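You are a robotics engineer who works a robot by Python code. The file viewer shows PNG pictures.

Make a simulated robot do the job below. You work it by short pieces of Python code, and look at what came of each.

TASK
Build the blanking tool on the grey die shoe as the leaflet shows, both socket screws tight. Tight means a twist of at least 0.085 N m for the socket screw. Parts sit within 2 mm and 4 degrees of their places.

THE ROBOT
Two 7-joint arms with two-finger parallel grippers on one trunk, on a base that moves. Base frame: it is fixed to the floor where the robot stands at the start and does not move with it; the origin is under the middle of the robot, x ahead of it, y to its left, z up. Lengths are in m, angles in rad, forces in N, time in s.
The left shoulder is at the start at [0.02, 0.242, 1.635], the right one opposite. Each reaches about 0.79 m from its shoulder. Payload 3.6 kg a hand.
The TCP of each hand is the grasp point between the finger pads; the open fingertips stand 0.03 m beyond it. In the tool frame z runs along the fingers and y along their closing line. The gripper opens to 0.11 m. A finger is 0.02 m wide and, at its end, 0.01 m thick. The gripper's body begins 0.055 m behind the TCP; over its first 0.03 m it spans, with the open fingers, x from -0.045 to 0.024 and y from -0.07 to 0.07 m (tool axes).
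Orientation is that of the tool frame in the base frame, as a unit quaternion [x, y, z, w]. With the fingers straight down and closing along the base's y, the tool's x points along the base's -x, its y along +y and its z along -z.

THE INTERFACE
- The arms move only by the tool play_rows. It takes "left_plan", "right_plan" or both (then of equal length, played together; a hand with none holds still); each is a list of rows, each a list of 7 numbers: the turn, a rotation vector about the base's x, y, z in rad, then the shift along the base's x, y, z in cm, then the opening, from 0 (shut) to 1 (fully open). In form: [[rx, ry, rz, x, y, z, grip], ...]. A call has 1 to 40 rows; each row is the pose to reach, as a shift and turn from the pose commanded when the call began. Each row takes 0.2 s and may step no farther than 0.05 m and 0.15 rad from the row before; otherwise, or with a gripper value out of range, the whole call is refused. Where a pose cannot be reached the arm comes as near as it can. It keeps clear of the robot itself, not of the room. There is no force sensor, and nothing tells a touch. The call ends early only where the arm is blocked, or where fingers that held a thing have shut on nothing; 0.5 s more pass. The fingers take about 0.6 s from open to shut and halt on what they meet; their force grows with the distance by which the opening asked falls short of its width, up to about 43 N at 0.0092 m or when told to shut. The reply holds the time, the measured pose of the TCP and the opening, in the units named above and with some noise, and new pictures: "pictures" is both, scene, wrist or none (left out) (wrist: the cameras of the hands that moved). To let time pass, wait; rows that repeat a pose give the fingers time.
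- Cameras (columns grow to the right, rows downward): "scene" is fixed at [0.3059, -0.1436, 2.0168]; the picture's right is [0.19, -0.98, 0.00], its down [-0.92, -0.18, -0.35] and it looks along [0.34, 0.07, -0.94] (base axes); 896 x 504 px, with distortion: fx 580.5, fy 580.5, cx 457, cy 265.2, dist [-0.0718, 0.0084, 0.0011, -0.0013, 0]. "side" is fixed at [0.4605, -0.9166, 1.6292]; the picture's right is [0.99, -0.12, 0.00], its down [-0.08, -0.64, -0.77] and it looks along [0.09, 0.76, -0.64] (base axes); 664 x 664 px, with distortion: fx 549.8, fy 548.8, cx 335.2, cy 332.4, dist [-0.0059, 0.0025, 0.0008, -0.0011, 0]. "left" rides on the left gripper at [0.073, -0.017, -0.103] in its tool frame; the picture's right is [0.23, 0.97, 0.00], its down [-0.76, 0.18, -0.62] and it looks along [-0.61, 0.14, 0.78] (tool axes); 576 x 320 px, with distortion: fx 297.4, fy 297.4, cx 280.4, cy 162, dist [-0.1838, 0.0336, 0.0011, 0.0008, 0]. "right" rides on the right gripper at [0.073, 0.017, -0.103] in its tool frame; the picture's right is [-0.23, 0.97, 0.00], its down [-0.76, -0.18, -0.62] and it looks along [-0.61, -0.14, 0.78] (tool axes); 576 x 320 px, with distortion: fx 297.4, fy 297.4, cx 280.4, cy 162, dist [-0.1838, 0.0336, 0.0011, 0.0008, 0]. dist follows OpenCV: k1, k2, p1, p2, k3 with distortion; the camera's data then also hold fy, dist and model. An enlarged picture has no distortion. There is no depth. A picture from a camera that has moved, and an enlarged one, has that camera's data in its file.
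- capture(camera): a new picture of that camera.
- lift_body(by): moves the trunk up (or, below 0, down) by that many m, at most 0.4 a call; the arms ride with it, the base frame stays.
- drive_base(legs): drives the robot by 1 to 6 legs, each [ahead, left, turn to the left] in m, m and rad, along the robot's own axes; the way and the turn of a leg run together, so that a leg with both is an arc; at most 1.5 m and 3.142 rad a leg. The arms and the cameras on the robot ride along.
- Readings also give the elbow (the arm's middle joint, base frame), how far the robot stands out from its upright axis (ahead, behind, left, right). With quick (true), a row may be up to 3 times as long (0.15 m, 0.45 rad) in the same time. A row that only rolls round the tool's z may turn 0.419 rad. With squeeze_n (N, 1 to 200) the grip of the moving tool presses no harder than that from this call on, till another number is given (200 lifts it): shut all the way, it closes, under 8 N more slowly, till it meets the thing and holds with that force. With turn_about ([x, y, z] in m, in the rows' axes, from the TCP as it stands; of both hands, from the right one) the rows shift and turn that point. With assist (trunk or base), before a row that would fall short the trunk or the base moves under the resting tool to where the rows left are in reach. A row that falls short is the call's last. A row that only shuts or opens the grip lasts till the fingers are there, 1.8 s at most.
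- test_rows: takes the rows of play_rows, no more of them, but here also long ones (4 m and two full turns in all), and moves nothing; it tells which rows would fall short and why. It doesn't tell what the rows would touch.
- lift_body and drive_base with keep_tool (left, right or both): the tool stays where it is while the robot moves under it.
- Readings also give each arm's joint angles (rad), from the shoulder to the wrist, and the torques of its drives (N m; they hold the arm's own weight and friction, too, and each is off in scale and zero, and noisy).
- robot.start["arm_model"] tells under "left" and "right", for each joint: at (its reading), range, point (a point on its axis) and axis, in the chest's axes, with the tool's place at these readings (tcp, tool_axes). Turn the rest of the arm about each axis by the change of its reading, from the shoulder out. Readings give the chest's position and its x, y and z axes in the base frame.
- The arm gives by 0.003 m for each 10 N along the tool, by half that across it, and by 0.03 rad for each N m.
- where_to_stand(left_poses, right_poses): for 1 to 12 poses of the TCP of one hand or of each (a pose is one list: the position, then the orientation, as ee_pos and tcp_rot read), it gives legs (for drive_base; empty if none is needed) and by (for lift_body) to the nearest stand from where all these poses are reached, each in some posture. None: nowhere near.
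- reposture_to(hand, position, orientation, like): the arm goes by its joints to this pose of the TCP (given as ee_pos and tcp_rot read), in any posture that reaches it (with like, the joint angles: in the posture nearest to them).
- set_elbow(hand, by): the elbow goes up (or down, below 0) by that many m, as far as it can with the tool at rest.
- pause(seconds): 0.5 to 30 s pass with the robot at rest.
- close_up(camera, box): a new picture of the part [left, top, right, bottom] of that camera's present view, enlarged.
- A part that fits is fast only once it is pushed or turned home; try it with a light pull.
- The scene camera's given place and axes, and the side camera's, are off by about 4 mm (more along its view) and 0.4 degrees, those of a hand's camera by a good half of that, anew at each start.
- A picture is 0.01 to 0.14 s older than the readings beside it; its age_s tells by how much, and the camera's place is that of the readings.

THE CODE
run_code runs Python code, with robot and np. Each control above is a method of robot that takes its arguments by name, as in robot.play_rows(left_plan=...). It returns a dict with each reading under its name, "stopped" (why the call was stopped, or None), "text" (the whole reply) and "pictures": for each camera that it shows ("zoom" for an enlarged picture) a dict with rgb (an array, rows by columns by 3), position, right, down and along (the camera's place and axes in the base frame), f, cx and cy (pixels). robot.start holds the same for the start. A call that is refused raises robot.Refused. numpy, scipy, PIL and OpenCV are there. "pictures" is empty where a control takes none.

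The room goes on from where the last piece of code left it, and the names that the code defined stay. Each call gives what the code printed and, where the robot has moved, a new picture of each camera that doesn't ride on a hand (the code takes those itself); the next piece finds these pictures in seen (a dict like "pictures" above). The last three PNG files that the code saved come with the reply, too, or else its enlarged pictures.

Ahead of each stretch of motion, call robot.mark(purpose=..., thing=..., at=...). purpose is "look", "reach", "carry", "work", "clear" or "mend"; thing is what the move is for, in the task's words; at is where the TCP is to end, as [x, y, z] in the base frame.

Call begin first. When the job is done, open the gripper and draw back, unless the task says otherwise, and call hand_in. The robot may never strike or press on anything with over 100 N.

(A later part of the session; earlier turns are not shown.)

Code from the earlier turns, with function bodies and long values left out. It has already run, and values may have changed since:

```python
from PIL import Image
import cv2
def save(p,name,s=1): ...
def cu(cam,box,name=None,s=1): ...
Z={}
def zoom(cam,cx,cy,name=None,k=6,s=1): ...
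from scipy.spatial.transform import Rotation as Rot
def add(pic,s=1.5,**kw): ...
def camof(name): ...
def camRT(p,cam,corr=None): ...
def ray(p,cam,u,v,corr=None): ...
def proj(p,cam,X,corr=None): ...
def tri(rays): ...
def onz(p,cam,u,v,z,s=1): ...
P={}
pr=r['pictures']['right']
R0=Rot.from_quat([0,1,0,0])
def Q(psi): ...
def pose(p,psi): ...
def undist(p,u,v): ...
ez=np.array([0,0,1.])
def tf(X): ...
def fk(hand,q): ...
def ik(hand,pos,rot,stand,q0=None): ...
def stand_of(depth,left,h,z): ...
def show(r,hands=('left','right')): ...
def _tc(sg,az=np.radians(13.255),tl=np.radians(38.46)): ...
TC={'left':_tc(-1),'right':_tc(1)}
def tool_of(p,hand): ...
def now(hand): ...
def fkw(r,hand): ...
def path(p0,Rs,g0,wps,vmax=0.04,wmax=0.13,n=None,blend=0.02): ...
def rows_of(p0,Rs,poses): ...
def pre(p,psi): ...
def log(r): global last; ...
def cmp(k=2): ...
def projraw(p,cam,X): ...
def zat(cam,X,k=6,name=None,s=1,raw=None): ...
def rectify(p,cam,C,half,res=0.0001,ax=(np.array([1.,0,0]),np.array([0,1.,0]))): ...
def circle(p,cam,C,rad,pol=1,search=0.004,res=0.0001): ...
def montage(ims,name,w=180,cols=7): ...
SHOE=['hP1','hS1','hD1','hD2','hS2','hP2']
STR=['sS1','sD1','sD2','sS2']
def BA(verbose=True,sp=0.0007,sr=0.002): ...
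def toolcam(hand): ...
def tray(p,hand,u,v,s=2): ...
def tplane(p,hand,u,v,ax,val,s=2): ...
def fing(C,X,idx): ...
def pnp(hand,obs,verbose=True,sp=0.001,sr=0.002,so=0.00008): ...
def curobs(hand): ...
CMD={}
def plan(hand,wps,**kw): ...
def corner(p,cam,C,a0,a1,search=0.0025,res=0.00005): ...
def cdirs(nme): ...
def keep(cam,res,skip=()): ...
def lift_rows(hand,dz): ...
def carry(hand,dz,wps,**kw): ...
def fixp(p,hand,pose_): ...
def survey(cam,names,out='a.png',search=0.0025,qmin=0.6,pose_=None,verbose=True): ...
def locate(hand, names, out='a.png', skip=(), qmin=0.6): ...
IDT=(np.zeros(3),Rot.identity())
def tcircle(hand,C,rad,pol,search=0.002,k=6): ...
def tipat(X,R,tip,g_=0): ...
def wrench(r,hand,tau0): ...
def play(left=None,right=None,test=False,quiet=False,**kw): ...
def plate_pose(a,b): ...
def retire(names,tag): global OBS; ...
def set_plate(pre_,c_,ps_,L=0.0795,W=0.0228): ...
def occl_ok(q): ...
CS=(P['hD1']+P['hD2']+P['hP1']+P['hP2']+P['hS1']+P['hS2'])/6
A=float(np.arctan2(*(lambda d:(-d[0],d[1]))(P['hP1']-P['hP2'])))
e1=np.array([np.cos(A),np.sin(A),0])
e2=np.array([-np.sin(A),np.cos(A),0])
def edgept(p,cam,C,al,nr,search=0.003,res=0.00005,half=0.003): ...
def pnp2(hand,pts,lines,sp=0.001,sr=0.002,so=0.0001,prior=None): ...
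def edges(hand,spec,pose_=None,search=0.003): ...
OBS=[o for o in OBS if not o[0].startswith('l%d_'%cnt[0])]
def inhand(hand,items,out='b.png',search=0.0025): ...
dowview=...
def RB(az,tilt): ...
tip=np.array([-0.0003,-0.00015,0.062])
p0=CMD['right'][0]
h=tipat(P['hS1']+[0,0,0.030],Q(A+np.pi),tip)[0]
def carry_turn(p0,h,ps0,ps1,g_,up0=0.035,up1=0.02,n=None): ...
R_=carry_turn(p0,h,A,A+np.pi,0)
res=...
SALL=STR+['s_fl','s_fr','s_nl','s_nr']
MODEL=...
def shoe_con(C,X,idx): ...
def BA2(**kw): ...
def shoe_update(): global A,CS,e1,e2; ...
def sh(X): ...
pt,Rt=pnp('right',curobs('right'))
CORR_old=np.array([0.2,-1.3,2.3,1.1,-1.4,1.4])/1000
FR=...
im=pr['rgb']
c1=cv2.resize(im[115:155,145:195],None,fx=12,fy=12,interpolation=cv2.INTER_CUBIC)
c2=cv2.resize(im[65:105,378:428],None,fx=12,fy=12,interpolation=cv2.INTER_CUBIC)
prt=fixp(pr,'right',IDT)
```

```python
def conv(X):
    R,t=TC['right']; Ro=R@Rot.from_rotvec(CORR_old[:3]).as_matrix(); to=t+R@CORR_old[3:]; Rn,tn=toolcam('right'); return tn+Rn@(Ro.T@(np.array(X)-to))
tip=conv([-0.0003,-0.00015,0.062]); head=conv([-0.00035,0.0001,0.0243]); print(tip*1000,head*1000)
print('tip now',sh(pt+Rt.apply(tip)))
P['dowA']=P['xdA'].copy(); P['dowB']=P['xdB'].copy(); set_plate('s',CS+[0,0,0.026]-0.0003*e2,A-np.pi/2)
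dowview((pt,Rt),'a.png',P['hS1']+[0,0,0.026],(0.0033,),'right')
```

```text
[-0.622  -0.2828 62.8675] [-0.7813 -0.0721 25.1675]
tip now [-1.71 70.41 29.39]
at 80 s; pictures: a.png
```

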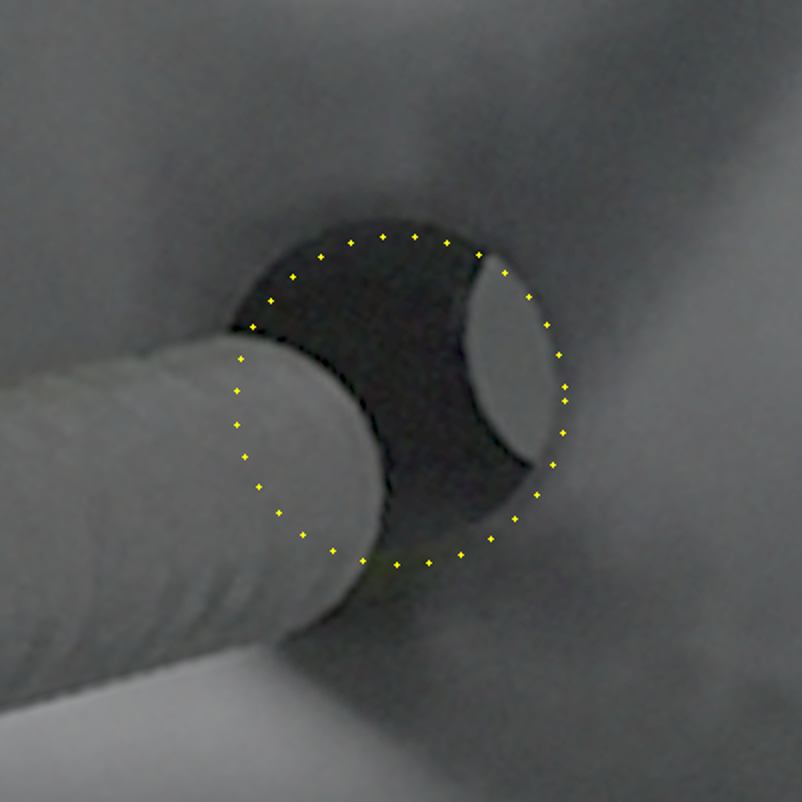

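```python
CMD['right'][:2]=pt,Rot.from_rotvec([0.001,0.002,0.002])*Rt
Ri=Q(A+np.pi); ax=P['hS1']-0.00015*e1-0.00025*e2; tau0=np.array(last['right_joint torques'])
r=play(right=[tipat(ax+[0,0,d/1000],Ri,tip) for d in(28.5,27,25.5,23.5,21)],quiet=True)
F=wrench(r,'right',tau0); print('F',F)
FE=['hP1','hP2','dowA','dowB','sh_nl','sh_nr','sh_fl','sh_fr']
(pt,Rt),res=locate('right',FE); print('tip',sh(pt+Rt.apply(tip)),'cmd',sh(CMD['right'][0]+Ri.apply(tip)))
X=inhand('right',[('head',head+[0,0,0.0002],0.005,1)],search=0.0008)
if F[2]>-6 and sh(pt+Rt.apply(tip))[2]<23:
    r=play(right=[tipat(ax+[0,0,d/1000],Ri,tip) for d in(17,14,11,6,2,0,-2)])
    print('F',wrench(r,'right',tau0))
    (pt,Rt),res=locate('right',FE); print('tip',sh(pt+Rt.apply(tip)),'cmd',sh(CMD['right'][0]+Ri.apply(tip)))
    X=inhand('right',[('head',head+[0,0,0.0002],0.005,1)],search=0.0008)
def gz(name='c.png',k=5,hand='right',c=(280,112)):
    p=zoom(hand,*c,None,k); Image.fromarray((255*(p['rgb']/255.)**0.55).astype(np.uint8)).resize((1152,640),Image.LANCZOS).save(name); return p
gz();
```

```text
F [-1.2 -0.5 -0.8]
right hP1 [0.04 0.01] r8.02; dowA [ 0.01 -0.11] r4.01; dowB [-0.01  0.02] r4.02; sh_nr [-0.06  0.05] r0.00
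pnp right 4 pos [ 0.5785 -0.1048  0.9654] rot [ 0.0025 -0.0023 -2.9516] d [-2.92 -0.34  1.6   0.45  0.91 -0.55] sd [0.68 1.46 0.43 0.12 0.08 0.13] maxres 0.08
tip [ 0.06 68.98 22.42] cmd [-0.15 68.75 21.  ]
tool circle [-1.14 -0.19 25.37] r 4.55 q 0.35
t 82.7 stopped: None
right [0.5782, -0.1044, 0.9438] [0.996, 0.093, 0.001, -0.002] open 0.0082 
   q [0.958, 0.01, -1.456, 1.621, 1.6, -2.073, -1.241] tau [13.18, -2.01, 5.71, 1.65, -0.06, -0.32, -0.05] elb [0.5039, -0.3883, 1.1188]
chest [0.2692, -0.1311, 1.3115]
F [-4.2 -4.1 -3.4]
right hP1 [-0.    0.05] r8.02; dowA [-0.01 -0.09] r4.03; dowB [0.02 0.06] r4.01; sh_nr [-0.06  0.06] r0.00; sh_fl [-0.51 -0.05] r0.00
pnp right 5 pos [ 0.5785 -0.1043  0.9432] rot [ 0.0026  0.0002 -2.952 ] d [-2.65 -1.6  -1.06  0.77  0.46  0.36] sd [0.54 1.44 0.33 0.09 0.06 0.08] maxres 0.25
tip [ 0.25 69.57  0.13] cmd [-0.15 68.75 -2.  ]
tool circle [-1.02 -0.05 25.37] r 4.53 q 0.33
at 83 s; pictures: scene, side, a.png, b.png, c.png
```

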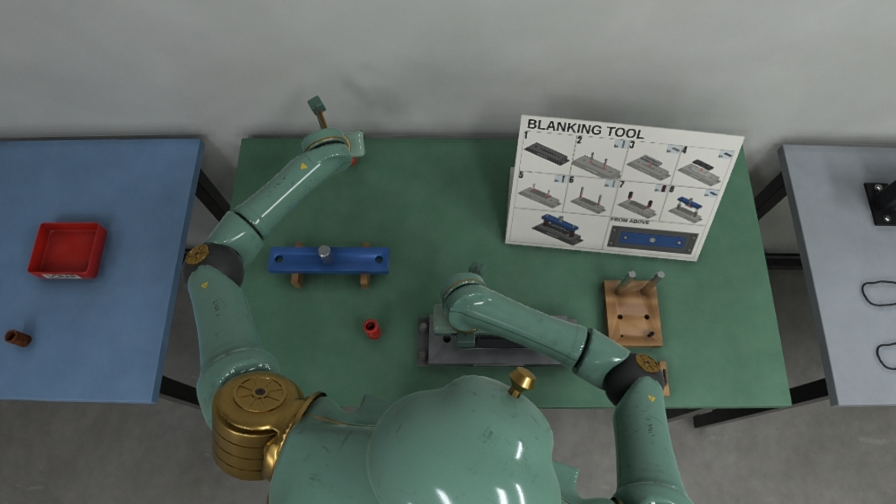

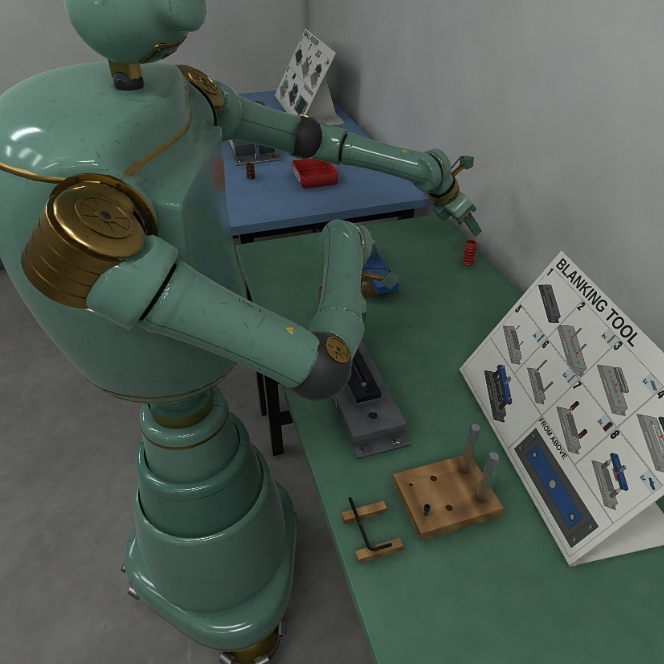

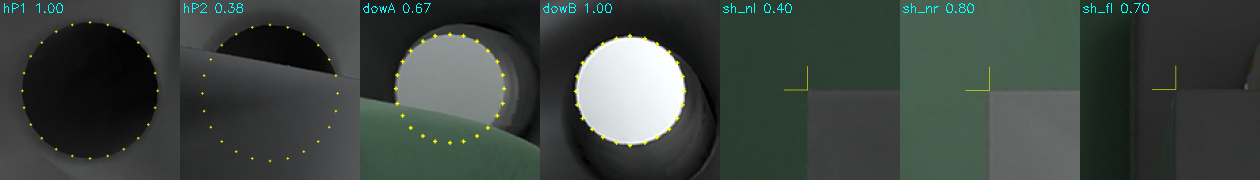

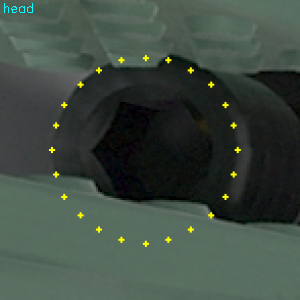

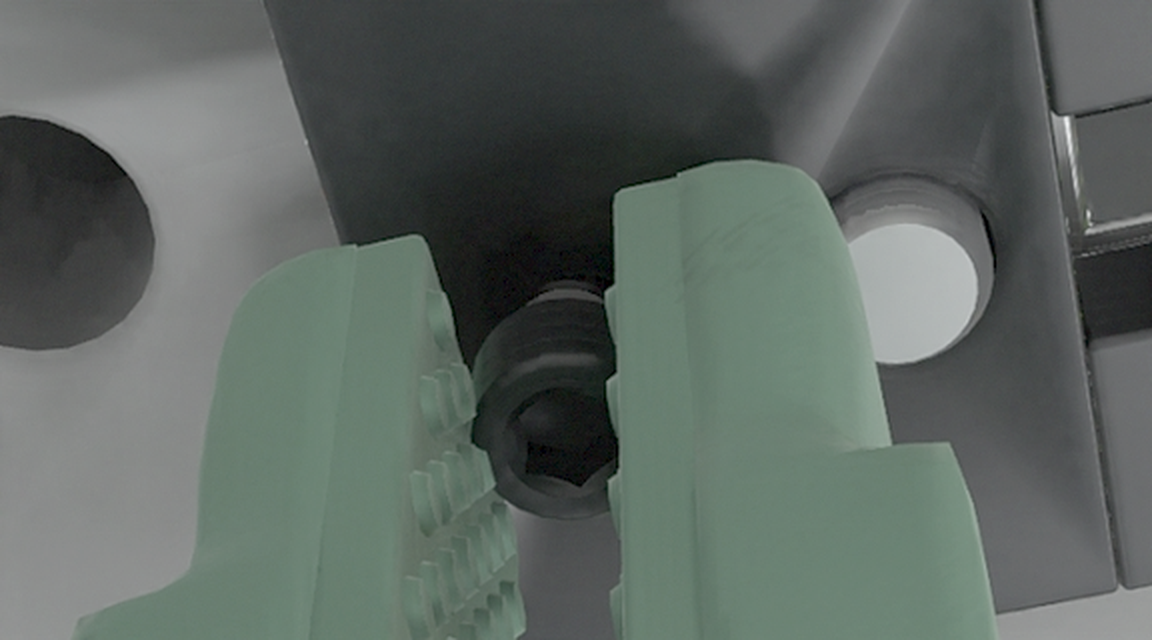

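```python
print([l for l in r['text'].split('\n') if 'allow' in l])
def turn_rows(axp,off,ps0,ps1,z0,z1,g_,step=0.40):
    n=int(np.ceil(abs(ps1-ps0)/step+0.9)); w=np.ones(n); w[0]=w[-1]=0.55; u=np.cumsum(w)/w.sum()
    return [(np.r_[axp[:2],z0+(z1-z0)*k]-Q(ps0+(ps1-ps0)*k).apply([off[0],off[1],0]),Q(ps0+(ps1-ps0)*k),g_) for k in u]
robot.mark(purpose='work',thing='first socket screw',at=CMD['right'][0].tolist())
z0=CMD['right'][0][2]; axc=CMD['right'][0]+Ri.apply([-0.0007,-0.0001,0])
R_=turn_rows(axc,(-0.0007,-0.0001),A+np.pi,A-0.85,z0,z0-0.0005,0)
if play(right=R_,test=True):
    try: r=play(right=R_)
    except robot.Refused as e:
        print('refused',e); r=play(right=turn_rows(axc,(-0.0007,-0.0001),A+np.pi,A-0.85,z0,z0-0.0005,0,0.145))
    print('F',wrench(r,'right',tau0))
    P['sS2']=P['xS2'].copy()
    (pt,Rt),res=locate('right',FE+['sS2']); print('tip',sh(pt+Rt.apply(tip)),'cmd',sh(CMD['right'][0]+CMD['right'][1].apply(tip)))
    X=inhand('right',[('head',head+[0,0,0.0002],0.005,1)],search=0.0008); gz()
```

```text
["right joints allow a turn about the tool's z of: [4.189, -1.745]"]
right hand would fall short: row 9, 10, 11 (row 9: joint 7 at its end (1 is at the shoulder); short by 0.001 m and 1.117 rad; another posture of the arm reaches the last pose; with assist the robot looks for a place from which the rows are in reach)
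at 83 s; pictures: scene, side
```

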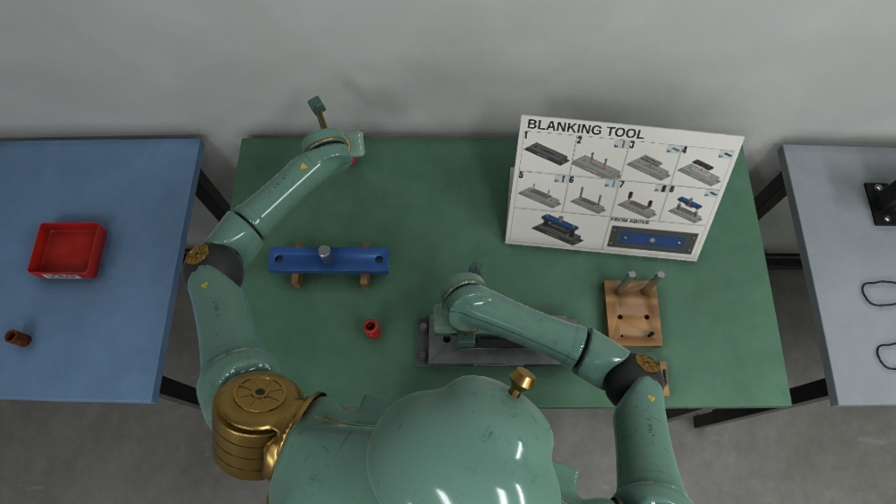

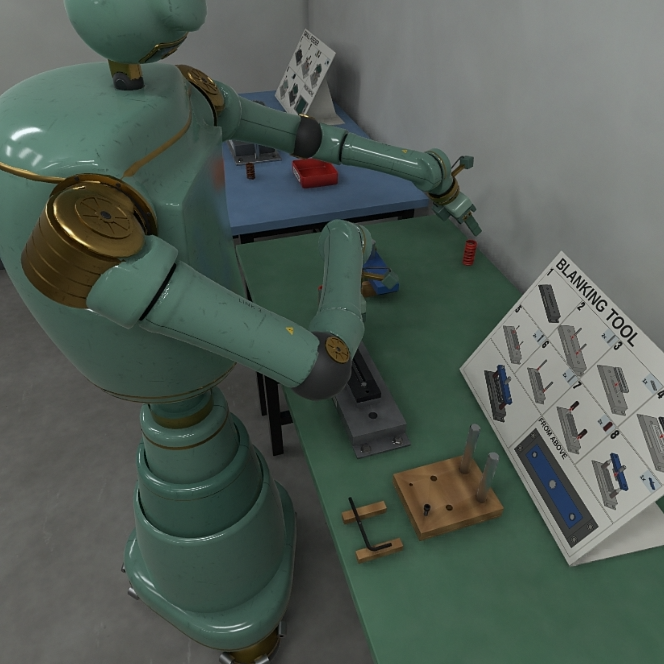

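```python
def rows_of(p0,Rs,poses):
    out=[]; prev=np.zeros(3)
    for p,R,g_ in poses:
        v=(R*Rs.inv()).as_rotvec(); m=np.linalg.norm(v)
        if m>1e-9: v=min((v*(1+2*np.pi*k/m) for k in(-1,0,1)),key=lambda w:np.linalg.norm(w-prev))
        prev=v; out.append([float(x) for x in np.r_[v,(p-p0)*100,np.clip(g_/0.11,0,1)]])
    return out
if play(right=R_,test=True):
    try: r=play(right=R_)
    except robot.Refused as e:
        print('refused',e); r=play(right=turn_rows(axc,(-0.0007,-0.0001),A+np.pi,A-0.85,z0,z0-0.0005,0,0.145))
    print('F',wrench(r,'right',tau0))
    P['sS2']=P['xS2'].copy()
    (pt,Rt),res=locate('right',FE+['sS2']); print('tip',sh(pt+Rt.apply(tip)),'cmd',sh(CMD['right'][0]+CMD['right'][1].apply(tip)))
    X=inhand('right',[('head',head+[0,0,0.0002],0.005,1)],search=0.0008); gz()
```

```text
every row is in reach
t 85.4 stopped: None
right [0.5764, -0.1036, 0.9423] [0.327, 0.945, -0.001, 0.0] open 0.0082 
   q [1.007, 0.01, -1.51, 1.62, 1.62, -2.016, 2.756] tau [15.18, -2.11, 6.38, 1.14, -0.29, -0.23, -0.03] elb [0.509, -0.3863, 1.1313]
chest [0.269, -0.1315, 1.3111]
F [-0.5 -3.1 -2.5]
right hP1 [ 0.01 -0.  ] r8.05; sh_fl [ 0.46 -0.74] r0.00
pnp right 2 pos [ 0.5769 -0.104   0.9433] rot [-0.0021 -0.0013 -0.657 ] d [-1.39  1.37  7.48 -0.36 -0.6   0.9 ] sd [1.94 1.96 1.35 0.18 0.14 0.33] maxres 0.19
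tip [-0.6  69.12  0.32] cmd [-0.42 68.51 -2.5 ]
tool circle [-0.69  0.02 25.37] r 4.80 q 0.31
at 85 s; pictures: scene, side, a.png, b.png, c.png
```

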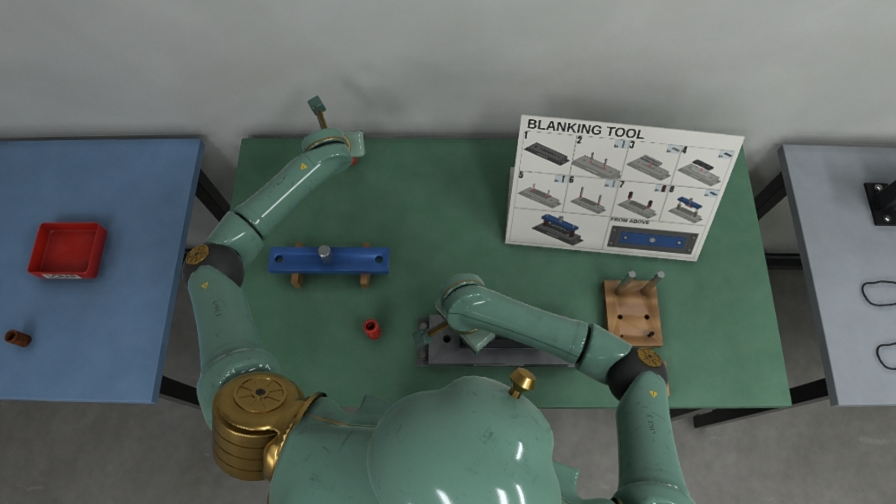

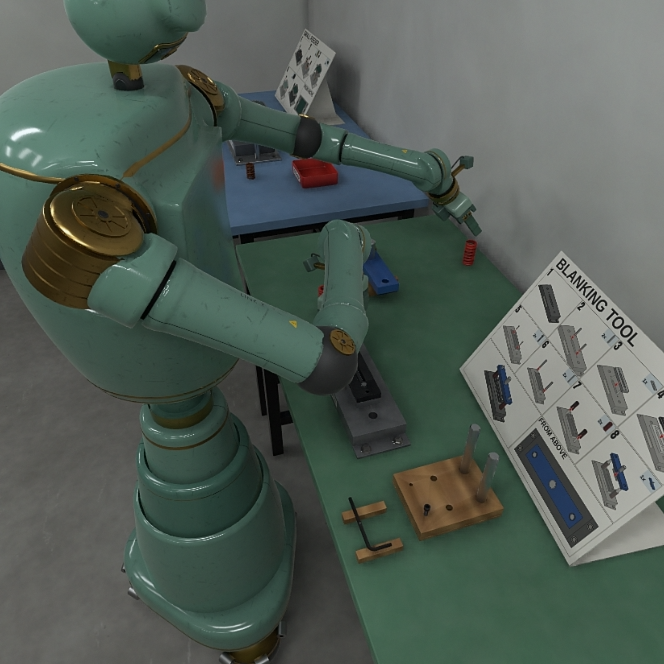

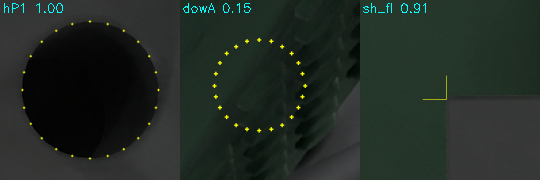

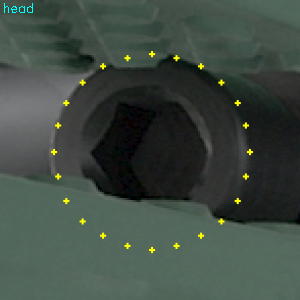

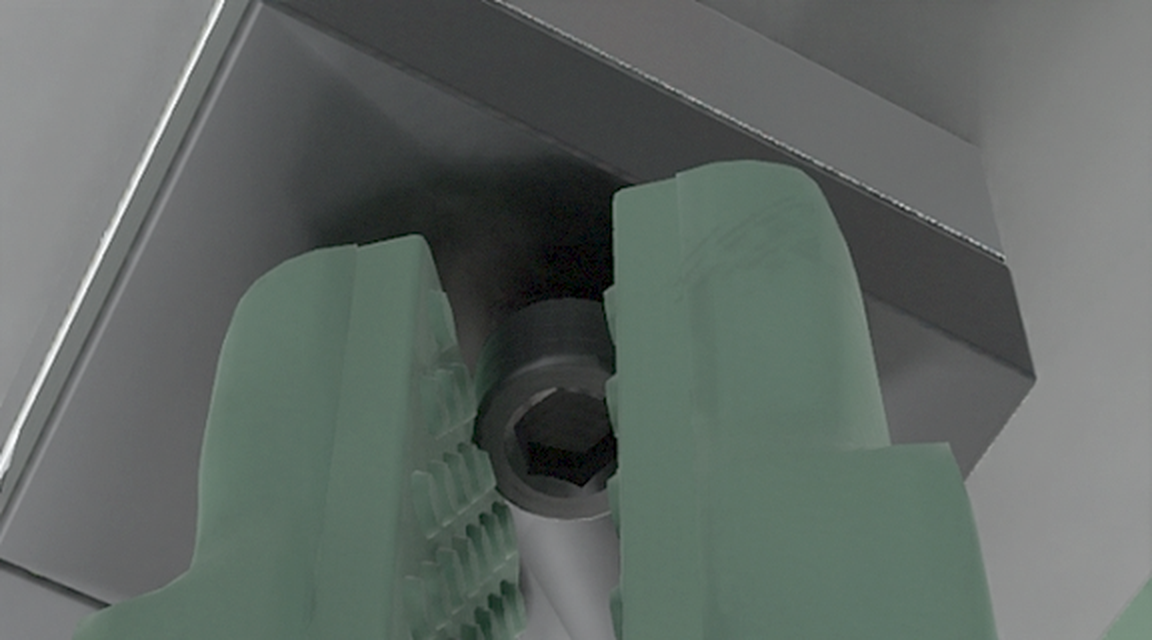

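```python
def visible(hand,pose_,X,op,margin=0.003):
    pt_,Rt_=pose_; Rc,tc=toolcam(hand); q=Rt_.inv().apply(X-pt_); d=q-tc
    if d[2]<=0 or d[0]/d[2]<-1.0: return False
    for z in np.arange(-0.055,0.0301+margin,0.002):
        if z>q[2]: break
        w=tc+d*(z-tc[2])/d[2]; th=0.011 if z>0.006 else 0.019
        if abs(w[0])<0.010+margin and op/2-margin<abs(w[1])<op/2+th+margin: return False
    cw=pt_+Rt_.apply(tc)
    if X[2]<CS[2]+0.02:
        for z in(0.005,0.015,0.026):
            w=sh(X+(cw-X)*(CS[2]+z-X[2])/(cw[2]-X[2]))
            if abs(w[0])<23+margin*1000 and abs(w[1])<80+margin*1000: return False
    c_=d@Rc; return abs(c_[0]/c_[2])<1.05 and abs(c_[1]/c_[2])<0.54
def loc2(hand,pts,guess=None,out='a.png'):
    op=last[hand+'_opening']; pc,Rc=now(hand); pose_=guess or ((CMD[hand][0]+pc)/2,Rc); prior=(pose_[0],Rc)
    sp_=[(CS+sg*0.0499*e1+s*e2,e2,e1) for sg in(-1,1) for s in(0.13,0.10,0.07,0.035,0,-0.035,-0.07,-0.10,-0.13)]
    sp_=[s for s in sp_ if visible(hand,pose_,s[0],op,0.004)]
    cw=pose_[0]+pose_[1].apply(toolcam(hand)[1]); ce=sh(cw)[0]
    sp_=[s for s in sp_ if ce*np.sign(sh(s[0])[0])<49]   # silhouette edges only
    for it,(s1,s2) in enumerate(((0.003,0.003),(0.001,0.001))):
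        res=survey(hand,[n for n in pts if visible(hand,pose_,P[n],op,0.0)],None,s1,0.55,pose_,it==1)
        Ls,ims=edges(hand,sp_,pose_,s2)
        if it==0:
            import io,contextlib
            with contextlib.redirect_stdout(io.StringIO()): pose_=pnp2(hand,list(res.values()),Ls,prior=prior,sp=0.0015,sr=0.003)
        else: pose_=pnp2(hand,list(res.values()),Ls,prior=prior,sp=0.0015,sr=0.003)
    if out: montage(ims,out)
    print('fingertips',sh(pose_[0]+pose_[1].apply([0,0,0.03])),'cmd',sh(CMD[hand][0]+CMD[hand][1].apply([0,0,0.03])))
    return pose_
PT=['hP1','hP2','dowA','dowB']
pt,Rt=loc2('right',PT); print('head',sh(pt+Rt.apply(head)))
p_,R_c,_=CMD['right']; z1=p_[2]+0.0015
R_=[(np.r_[p_[:2],z1],R_c,0.0),(np.r_[p_[:2],z1],R_c,0.018)]+turn_rows(axc,(0,0),A-0.85,A+4.75,z1,z1,0.018)
if play(right=R_,test=True):
    r=play(right=R_); pt,Rt=loc2('right',PT); gz(); dowview((pt,Rt),'b.png',P['hS1']+[0,0,0.0378],(0.005,),'right')
```

```text
right hP1 [-0.13 -0.06] r8.05
pnp2 pos [ 0.577  -0.1042  0.9426] tilt [ 0.0002 -0.0029] yaw -0.6586 d [-1.87  1.64  5.9  -0.22 -0.18  1.06] sd [2.49 2.77 0.77 0.19 0.18 0.22] res [ 0.13  0.08 -0.07 -0.06 -0.02  0.02  0.05 -0.09 -0.04  0.06]
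fingertips [-0.73 69.59 32.39] cmd [-0.62 69.16 30.37]
head [-0.27 68.97 37.22]
every row is in reach
t 89.5 stopped: None
right [0.5781, -0.106, 0.9433] [0.625, 0.78, -0.003, -0.001] open 0.0183 
   q [0.932, 0.003, -1.426, 1.614, 1.604, -2.119, -2.841] tau [14.26, -3.73, 6.72, 2.55, -0.15, 0.07, -0.05] elb [0.4934, -0.3833, 1.1126]
chest [0.2694, -0.1321, 1.3109]
right hP1 [-0.11  0.09] r8.04; dowA [ 0.02 -0.21] r3.99
pnp2 pos [ 0.5787 -0.1058  0.9427] tilt [-0.0054 -0.0065] yaw -1.3481 d [-1.18  1.19  0.08  0.65  0.1  -0.42] sd [2.79 1.91 1.46 0.13 0.18 0.15] res [ 0.1   0.1  -0.03 -0.15 -0.07 -0.07 -0.    0.03  0.03]
fingertips [ 0.46 67.65 32.54] cmd [-0.23 68.57 31.87]
at 90 s; pictures: scene, side, a.png, c.png, b.png
```

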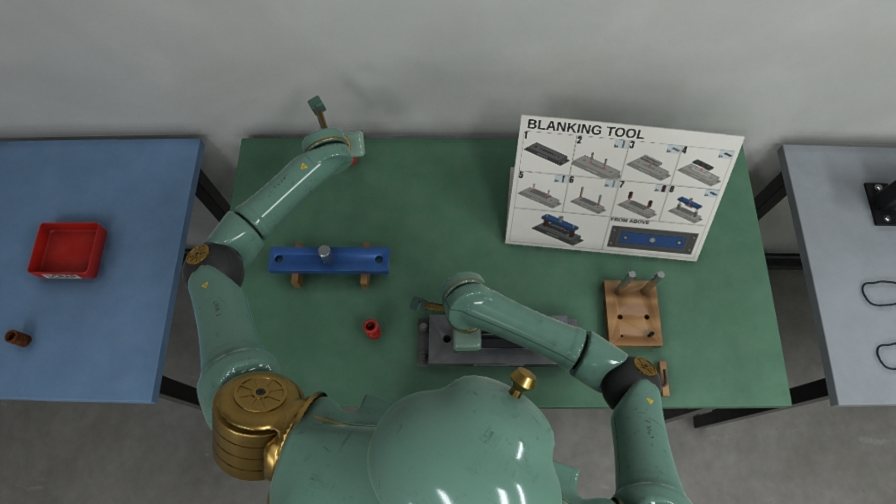

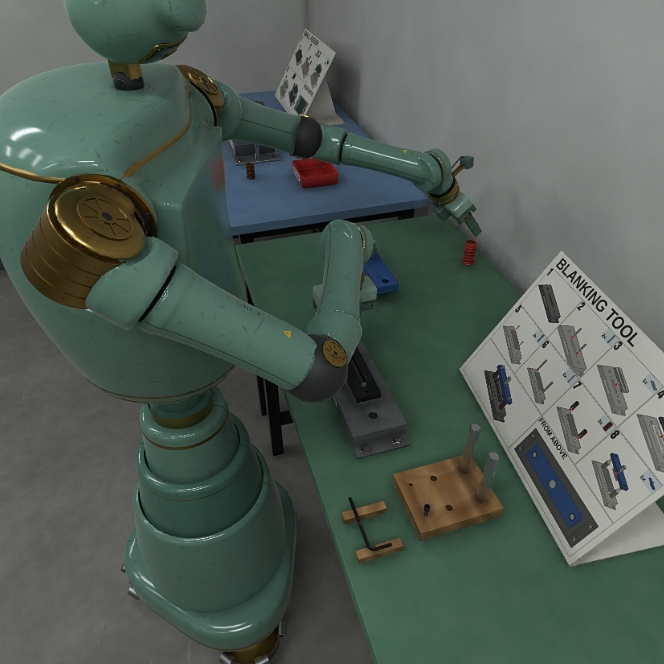

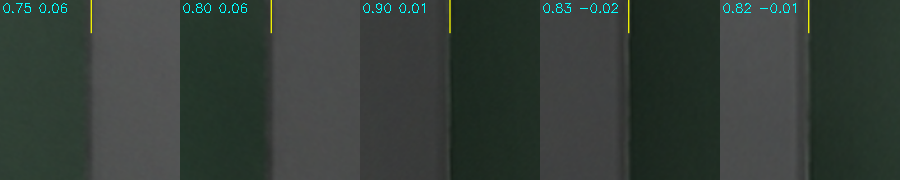

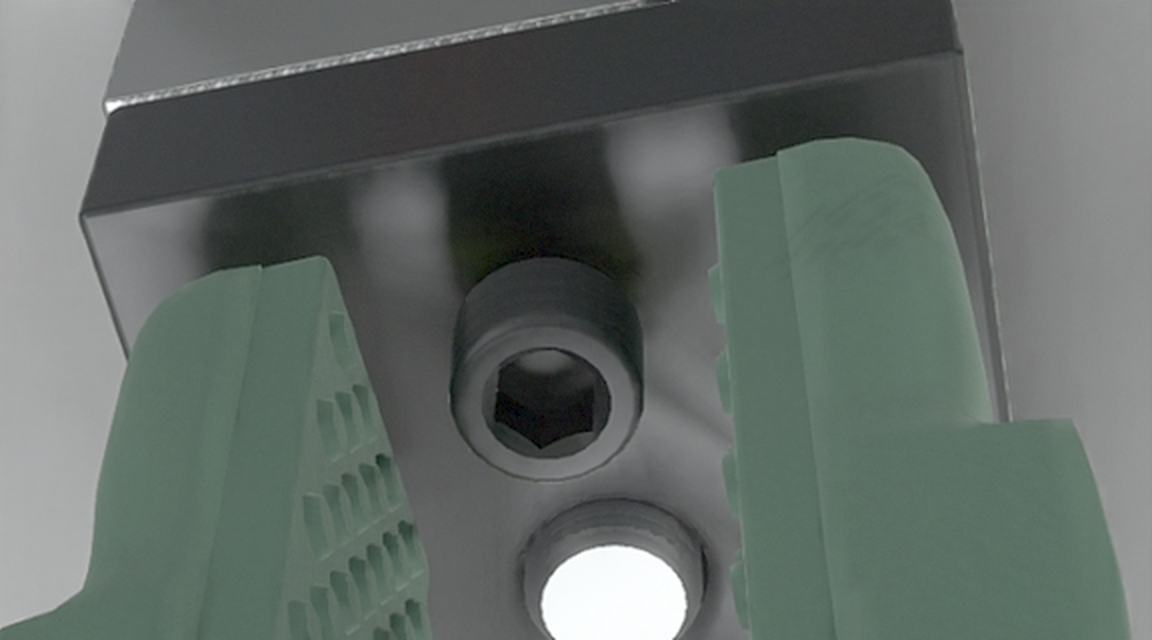

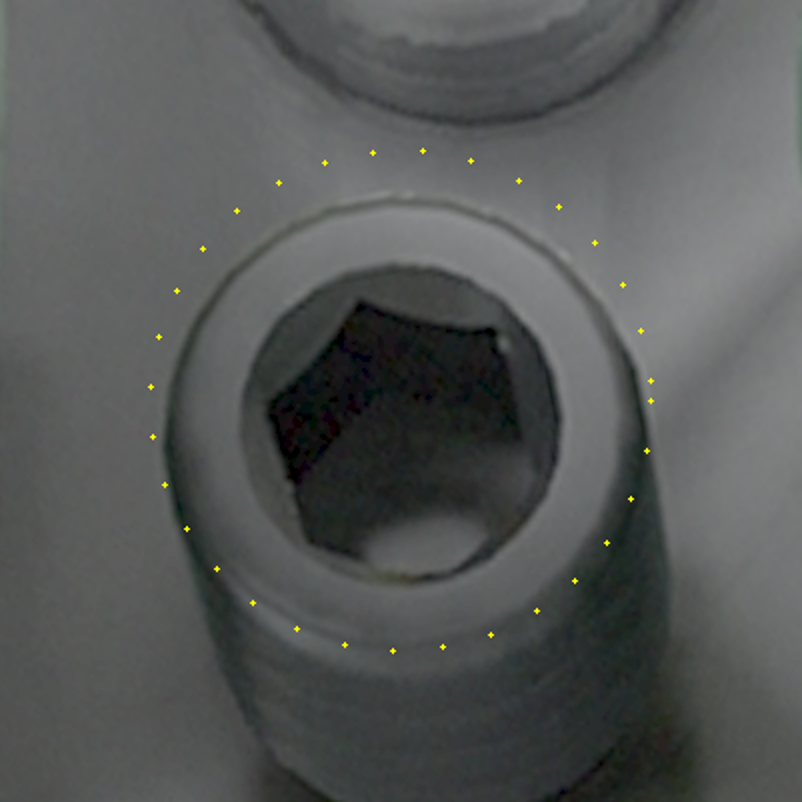

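```python
def headh(pose_,hole,h0,out='b.png',hand='right'):
    C=P[hole]+[0,0,h0/1000]; p=fixp(zat(hand,C,6),hand,pose_); X,r_,q,v=circle(p,hand,C,0.0032,1,0.0012,0.00005)
    cw=pose_[0]+pose_[1].apply(toolcam(hand)[1]); d=X-cw; s=((P[hole]-cw)[:2]@d[:2])/(d[:2]@d[:2]); W=cw+s*d
    print('HEAD',sh(W),'r %.2f q %.2f'%(r_*1000,q)); HI.append(('%.2f'%sh(W)[2],(255*(v/255.)**0.5).astype(np.uint8))); montage(HI[-8:],out,250,4); return sh(W)[2]
HI=[]
hh=headh((pt,Rt),'hS1',37.0)
def stroke(hole,hh,pose_,ps0,ps1,floor=30.8,back=True):
    dz=(ps0-ps1)/(2*np.pi); zf=max(floor+dz,hh-5.5); z=CS[2]+0.03+zf/1000
    c=CMD['right']; c[0]=pose_[0]+pose_[1].apply([0,0,0.028])-c[1].apply([0,0,0.028])
    a=np.r_[P[hole][:2],z]
    r=play(right=[(a,Q(ps0),0.018),(a,Q(ps0),0.0)]+turn_rows(a,(0,0),ps0,ps1,z,z-dz/1000,0),quiet=True)
    print('end: open',r['right_opening'],'tau',r['right_joint torques'],'q7',r['right_joint angles'][6])
    pe=loc2('right',PT,out=None)
    if not back: return pe,hh-dz
    z-=dz/1000; z2=CS[2]+0.03+max(floor+dz,hh-dz-5.5)/1000
    r=play(right=[(np.r_[a[:2],z],Q(ps1),0.018)]+turn_rows(a,(0,0),ps1,ps0,max(z,z2),max(z,z2),0.018),quiet=True)
    ps_=loc2('right',PT,out=None); return ps_,headh(ps_,hole,hh-dz)
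ps_=(pt,Rt)
for i in range(2): ps_,hh=stroke('hS1',hh,ps_,A+4.75,A-0.9)
```

```text
HEAD [-0.12 69.03 36.98] r 3.24 q 0.88
end: open 0.009 tau [13.68, -3.82, 5.93, 2.14, 0.27, 0.3, -0.02] q7 2.808
right hP1 [-0.05 -0.02] r8.06
pnp2 pos [ 0.5781 -0.1047  0.9411] tilt [-0.0017 -0.0066] yaw -0.6981 d [-0.69  0.89 20.07 -0.2   0.14 -0.23] sd [2.47 2.77 0.78 0.19 0.18 0.21] res [ 0.06  0.03 -0.13 -0.07  0.    0.09  0.08 -0.11 -0.01  0.08]
fingertips [ 0.11 68.78 30.9 ] cmd [-0.  69.  30.8]
right hP1 [-0.1   0.08] r8.04; dowA [ 0.07 -0.18] r3.99
pnp2 pos [ 0.5769 -0.1042  0.9413] tilt [-0.007  -0.0076] yaw -1.3441 d [-0.74  0.1   0.27 -0.25  0.46 -0.9 ] sd [2.79 1.9  1.46 0.13 0.18 0.15] res [ 0.1   0.1  -0.06 -0.14 -0.08 -0.03 -0.01  0.04  0.04]
fingertips [-1.06 69.5  31.18] cmd [-0.  69.  31.7]
HEAD [-0.13 69.03 36.14] r 3.24 q 0.90
end: open 0.0088 tau [17.36, -3.69, 8.27, 2.28, -0.3, 0.03, -0.05] q7 2.801
right hP1 [-0.05 -0.02] r8.05
pnp2 pos [ 0.5779 -0.1045  0.9412] tilt [-0.0065 -0.005 ] yaw -0.6971 d [-1.    0.89 19.5   0.24  0.29 -0.4 ] sd [2.48 2.77 0.78 0.19 0.18 0.21] res [ 0.07  0.04 -0.13 -0.08 -0.    0.09  0.08 -0.12 -0.02  0.09]
fingertips [-0.14 69.07 31.07] cmd [-0.  69.  30.8]
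right hP1 [-0.08  0.08] r8.04; dowA [ 0.03 -0.17] r3.99
pnp2 pos [ 0.5782 -0.1043  0.943 ] tilt [-0.0045 -0.0082] yaw -1.3428 d [-0.78 -0.25  0.23 -0.02  0.6   0.28] sd [2.8  1.91 1.46 0.13 0.18 0.15] res [ 0.07  0.1  -0.06 -0.13 -0.05 -0.05  0.01  0.03  0.04]
fingertips [ 0.25 69.09 32.88] cmd [-0.  69.  31.7]
HEAD [-0.09 69.02 35.08] r 3.24 q 0.89
at 106 s; pictures: scene, side, b.png
```

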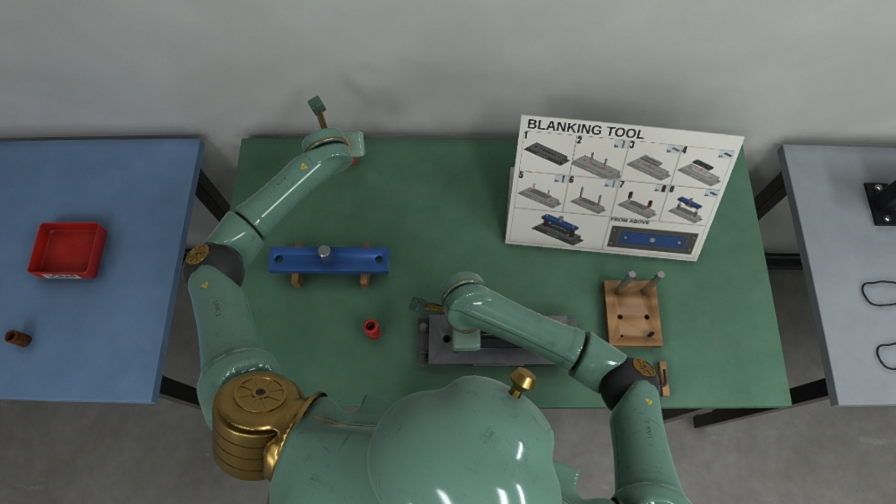

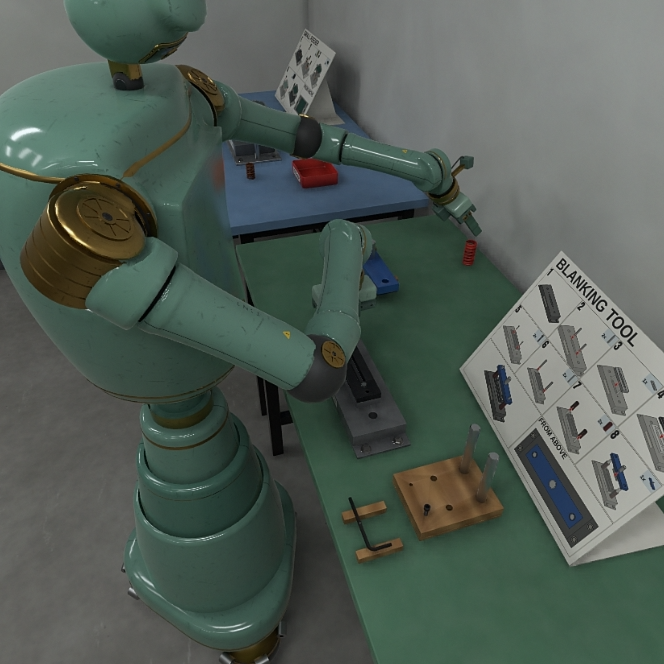

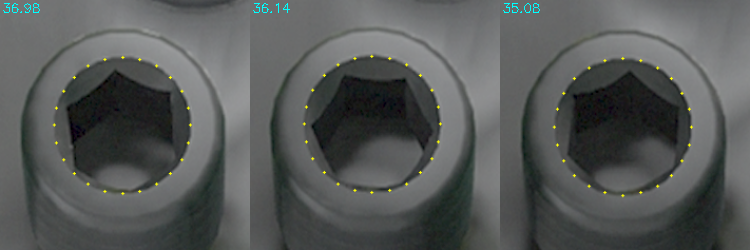

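```python
import io,contextlib
def qloc(hand='right'):
    with contextlib.redirect_stdout(io.StringIO()): ps=loc2(hand,PT,out=None)
    print('  tips',sh(ps[0]+ps[1].apply([0,0,0.03])),'cmd',sh(CMD[hand][0]+CMD[hand][1].apply([0,0,0.03])),'tilt',(ps[1].apply([0,0,1.])[:2]*1000).round(1)); return ps
def sync(pose_,k=1.0):
    c=CMD['right']; c[0]=c[0]+k*(pose_[0]+pose_[1].apply([0,0,0.028])-c[1].apply([0,0,0.028])-c[0])
def stroke(hole,hh,pose_,ps0,ps1,floor=30.7,back=True,check=False):
    dz=(ps0-ps1)/(2*np.pi); zf=max(floor+dz,hh-5.5); z=CS[2]+0.03+zf/1000
    sync(pose_,0.85); a=np.r_[P[hole][:2],z]; pre_=[(a,Q(ps0),0.018)]
    if check:
        play(right=pre_,quiet=True); ps=qloc()
        if abs(sh(ps[0])[2]-30-zf)>0.4: sync(ps,0.85)
        else: pre_=[]
    r=play(right=pre_+[(a,Q(ps0),0.0)]+turn_rows(a,(0,0),ps0,ps1,z,z-dz/1000,0),quiet=True)
    print('end: open',r['right_opening'],'tau',r['right_joint torques'],'q7',r['right_joint angles'][6])
    pe=qloc()
    if not back: return pe,hh-dz
    z-=dz/1000; z2=CS[2]+0.03+max(floor+dz,hh-dz-5.5)/1000
    r=play(right=[(np.r_[a[:2],z],Q(ps1),0.018)]+turn_rows(a,(0,0),ps1,ps0,max(z,z2),max(z,z2),0.018),quiet=True)
    print('back: tau',r['right_joint torques']); ps=qloc(); return ps,headh(ps,hole,hh-dz)
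for i in range(2): ps_,hh=stroke('hS1',hh,ps_,A+4.75,A-0.9,check=True)
```

```text
tips [ 0.46 69.25 32.14] cmd [-0.  69.  31.6] tilt [-4.7 -5. ]
end: open 0.0081 tau [13.75, -3.3, 6.71, 1.98, 0.09, 0.18, 0.0] q7 2.805
  tips [ 0.31 68.46 30.4 ] cmd [-0.  69.  30.7] tilt [ 1.3 -7.3]
back: tau [14.1, -3.86, 6.72, 2.42, -0.15, 0.08, -0.01]
  tips [ 0.32 68.38 31.2 ] cmd [-0.  69.  31.6] tilt [-6.4 -5.7]
HEAD [-0.02 69.01 34.7 ] r 3.24 q 0.85
  tips [-0.22 68.49 30.85] cmd [-0.  69.  31.6] tilt [-6.3 -5.7]
end: open 0.0083 tau [15.35, -4.32, 7.03, 1.86, -0.19, 0.03, 0.08] q7 2.801
  tips [-0.62 69.51 30.88] cmd [-0.  69.  30.7] tilt [-1.1 -5.4]
back: tau [15.59, -4.57, 6.63, 2.47, -0.02, -0.08, -0.02]
  tips [ 0.38 69.62 31.81] cmd [-0.  69.  31.6] tilt [-4.7 -5.4]
HEAD [-0. 69. 34.] r 3.24 q 0.90
at 124 s; pictures: scene, side, b.png
```

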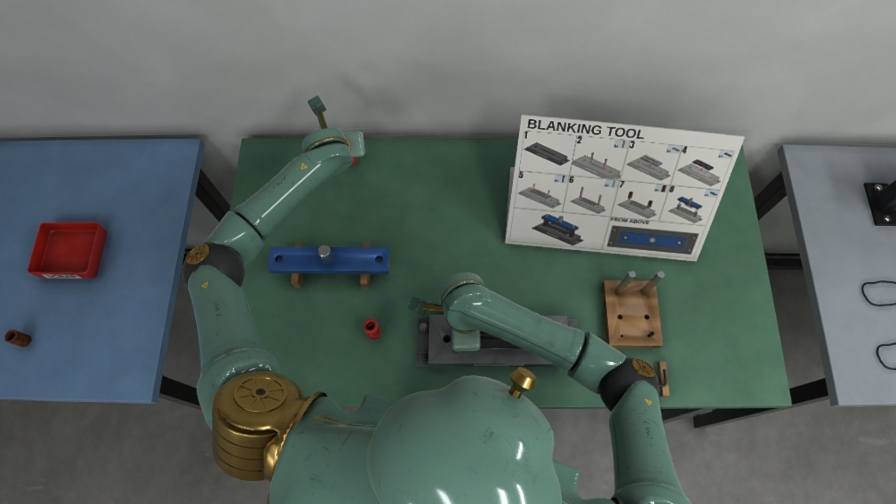

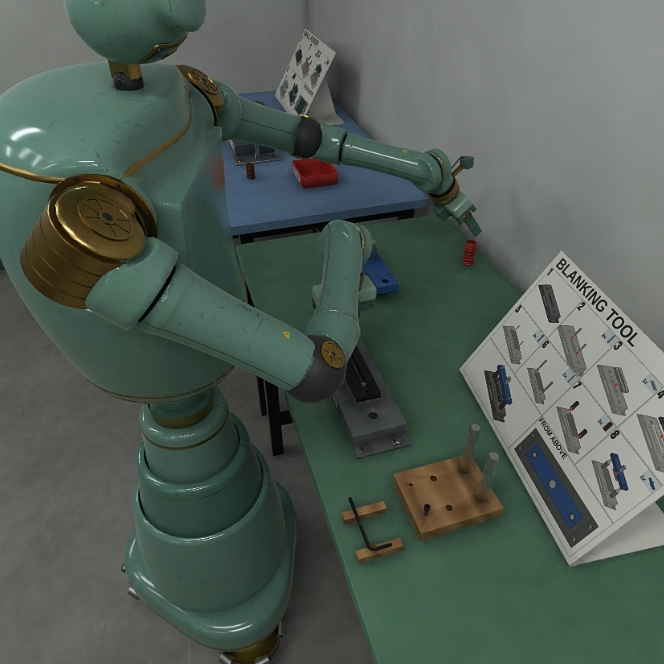

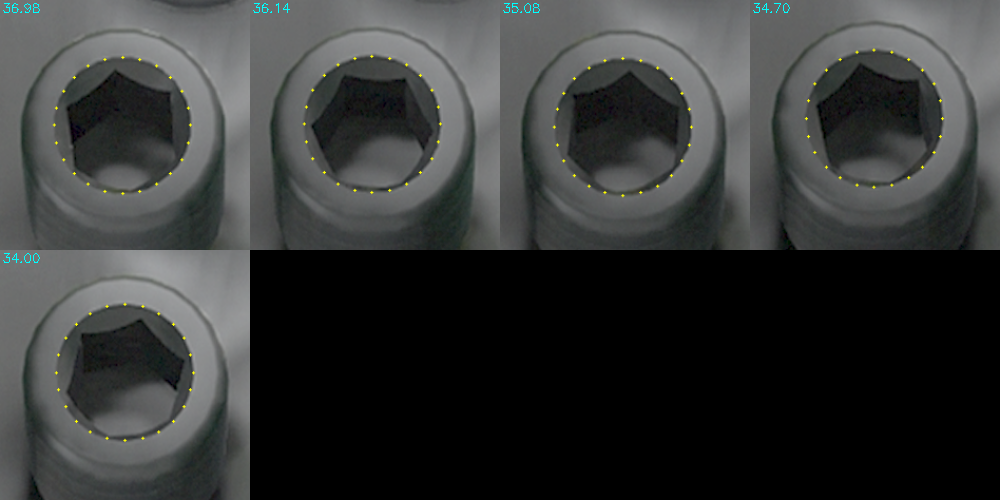

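```python
ps_,hh=stroke('hS1',hh-0.2,ps_,A+4.75,A-0.9,floor=30.6,check=True)
gz();
```

```text
tips [-0.22 69.28 31.54] cmd [-0.  69.  31.5] tilt [-4.6 -5.4]
end: open 0.0085 tau [14.2, -2.57, 6.34, 1.8, 0.01, -0.12, 0.1] q7 2.805
  tips [-0.52 69.33 30.77] cmd [-0.  69.  30.6] tilt [ 1.3 -5.6]
back: tau [14.81, -4.12, 6.5, 2.37, -0.06, -0.03, -0.06]
  tips [-0.26 69.2  31.56] cmd [-0.  69.  31.5] tilt [-7.7 -5.3]
HEAD [ 0.01 69.   33.98] r 3.26 q 0.92
at 132 s; pictures: scene, side, b.png, c.png
```

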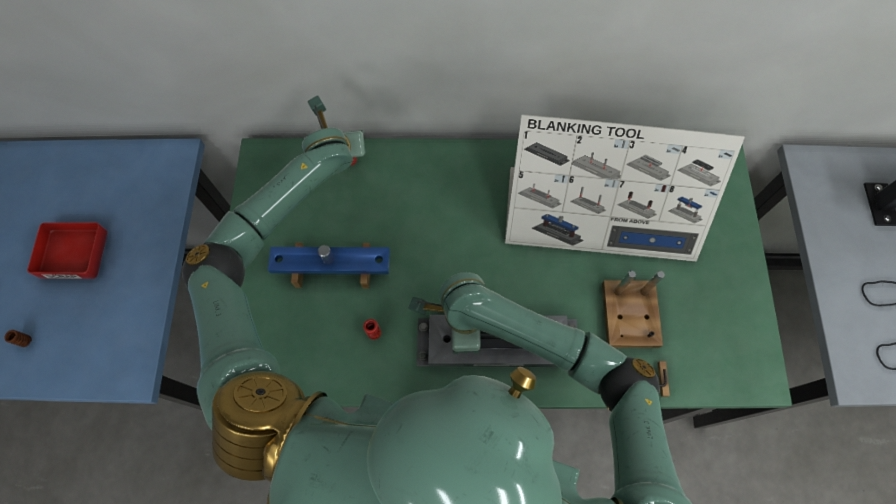

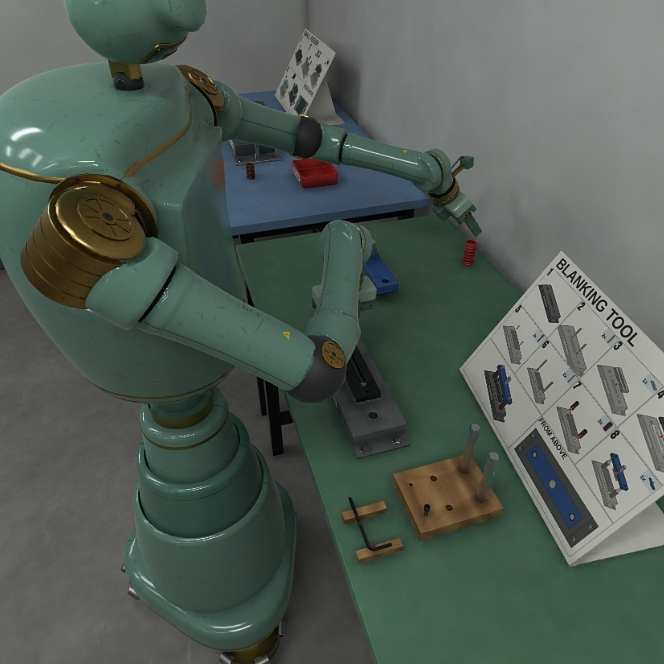

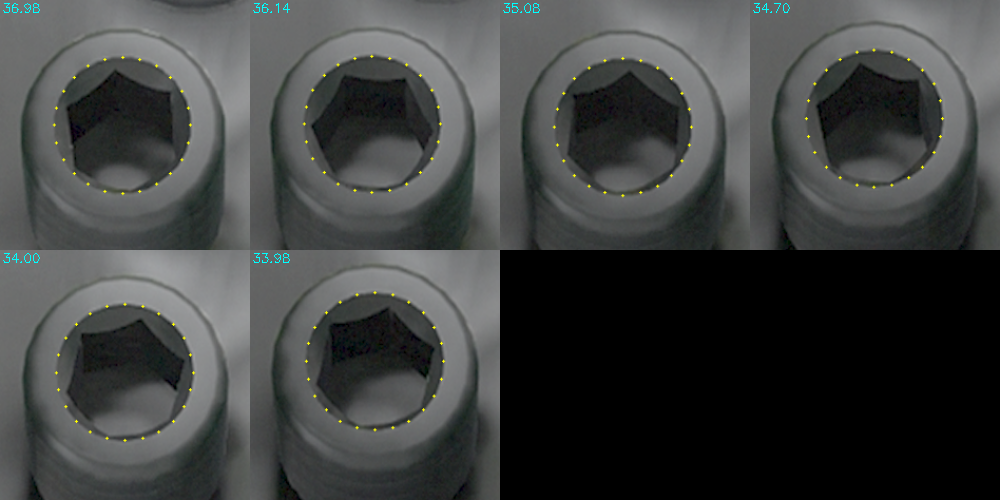

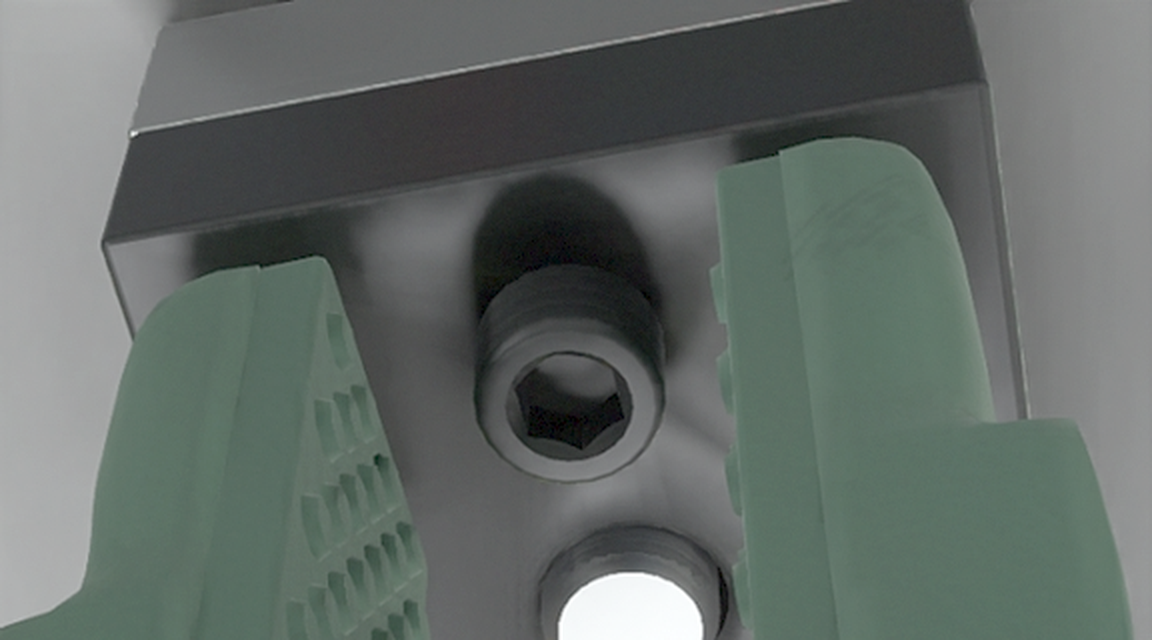

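```python
def hexang(pose_,hole,h0=34.0):
    C=P[hole]+[0,0,h0/1000]; p=fixp(zat('right',C,6),'right',pose_); X,r_,q,v=circle(p,'right',C,0.0032,1,0.0012,0.00005)
    cw=pose_[0]+pose_[1].apply(toolcam('right')[1])
    im,n=rectify(p,'right',X-[0,0,0.0005],0.005,0.000025,(e1,-e2)); return (255*(im/255.)**0.45).astype(np.uint8)
hx0=hexang(ps_,'hS1')
def final_twist(hole,pose_,ps0,steps):
    sync(pose_,0.85); a=np.r_[P[hole][:2],CS[2]+0.03+0.0278]; T=[]
    r=play(right=[(a,Q(ps0),0.018),(a,Q(ps0),0.0)],quiet=True); print('gripped',r['right_opening'],r['right_joint torques']); qloc()
    for s in steps:
        r=play(right=[(a,Q(ps0-s),0.0)],quiet=True); T.append(r['right_joint torques'][6]); print(s,r['right_opening'],r['right_joint torques'],r['right_joint angles'][6])
    for i in range(4):
        r=robot.pause(seconds=0.5); T.append(r['right_joint torques'][6])
    print(T,np.mean(T)); return T
T1=final_twist('hS1',ps_,A+4.75,(0.12,0.24,0.36))
```

```text
gripped 0.0084 [13.87, -3.54, 5.85, 2.17, -0.11, 0.04, 0.05]
  tips [-0.16 69.3  28.72] cmd [-0.  69.  27.8] tilt [-6.9 -6.7]
0.12 0.0084 [12.51, -2.08, 5.74, 1.69, -0.03, -0.19, 0.09] -2.742
0.24 0.0082 [13.22, -2.77, 5.38, 1.99, -0.02, -0.02, 0.1] -2.623
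0.36 0.009 [13.46, -3.74, 5.15, 1.73, 0.09, 0.12, 0.13] -2.508
[0.09, 0.1, 0.13, 0.0, 0.06, 0.03, 0.03] 0.06285714285714286
at 137 s; pictures: scene, side, 1144_zoom.png, 1145_zoom.png, 1146_zoom.png
```

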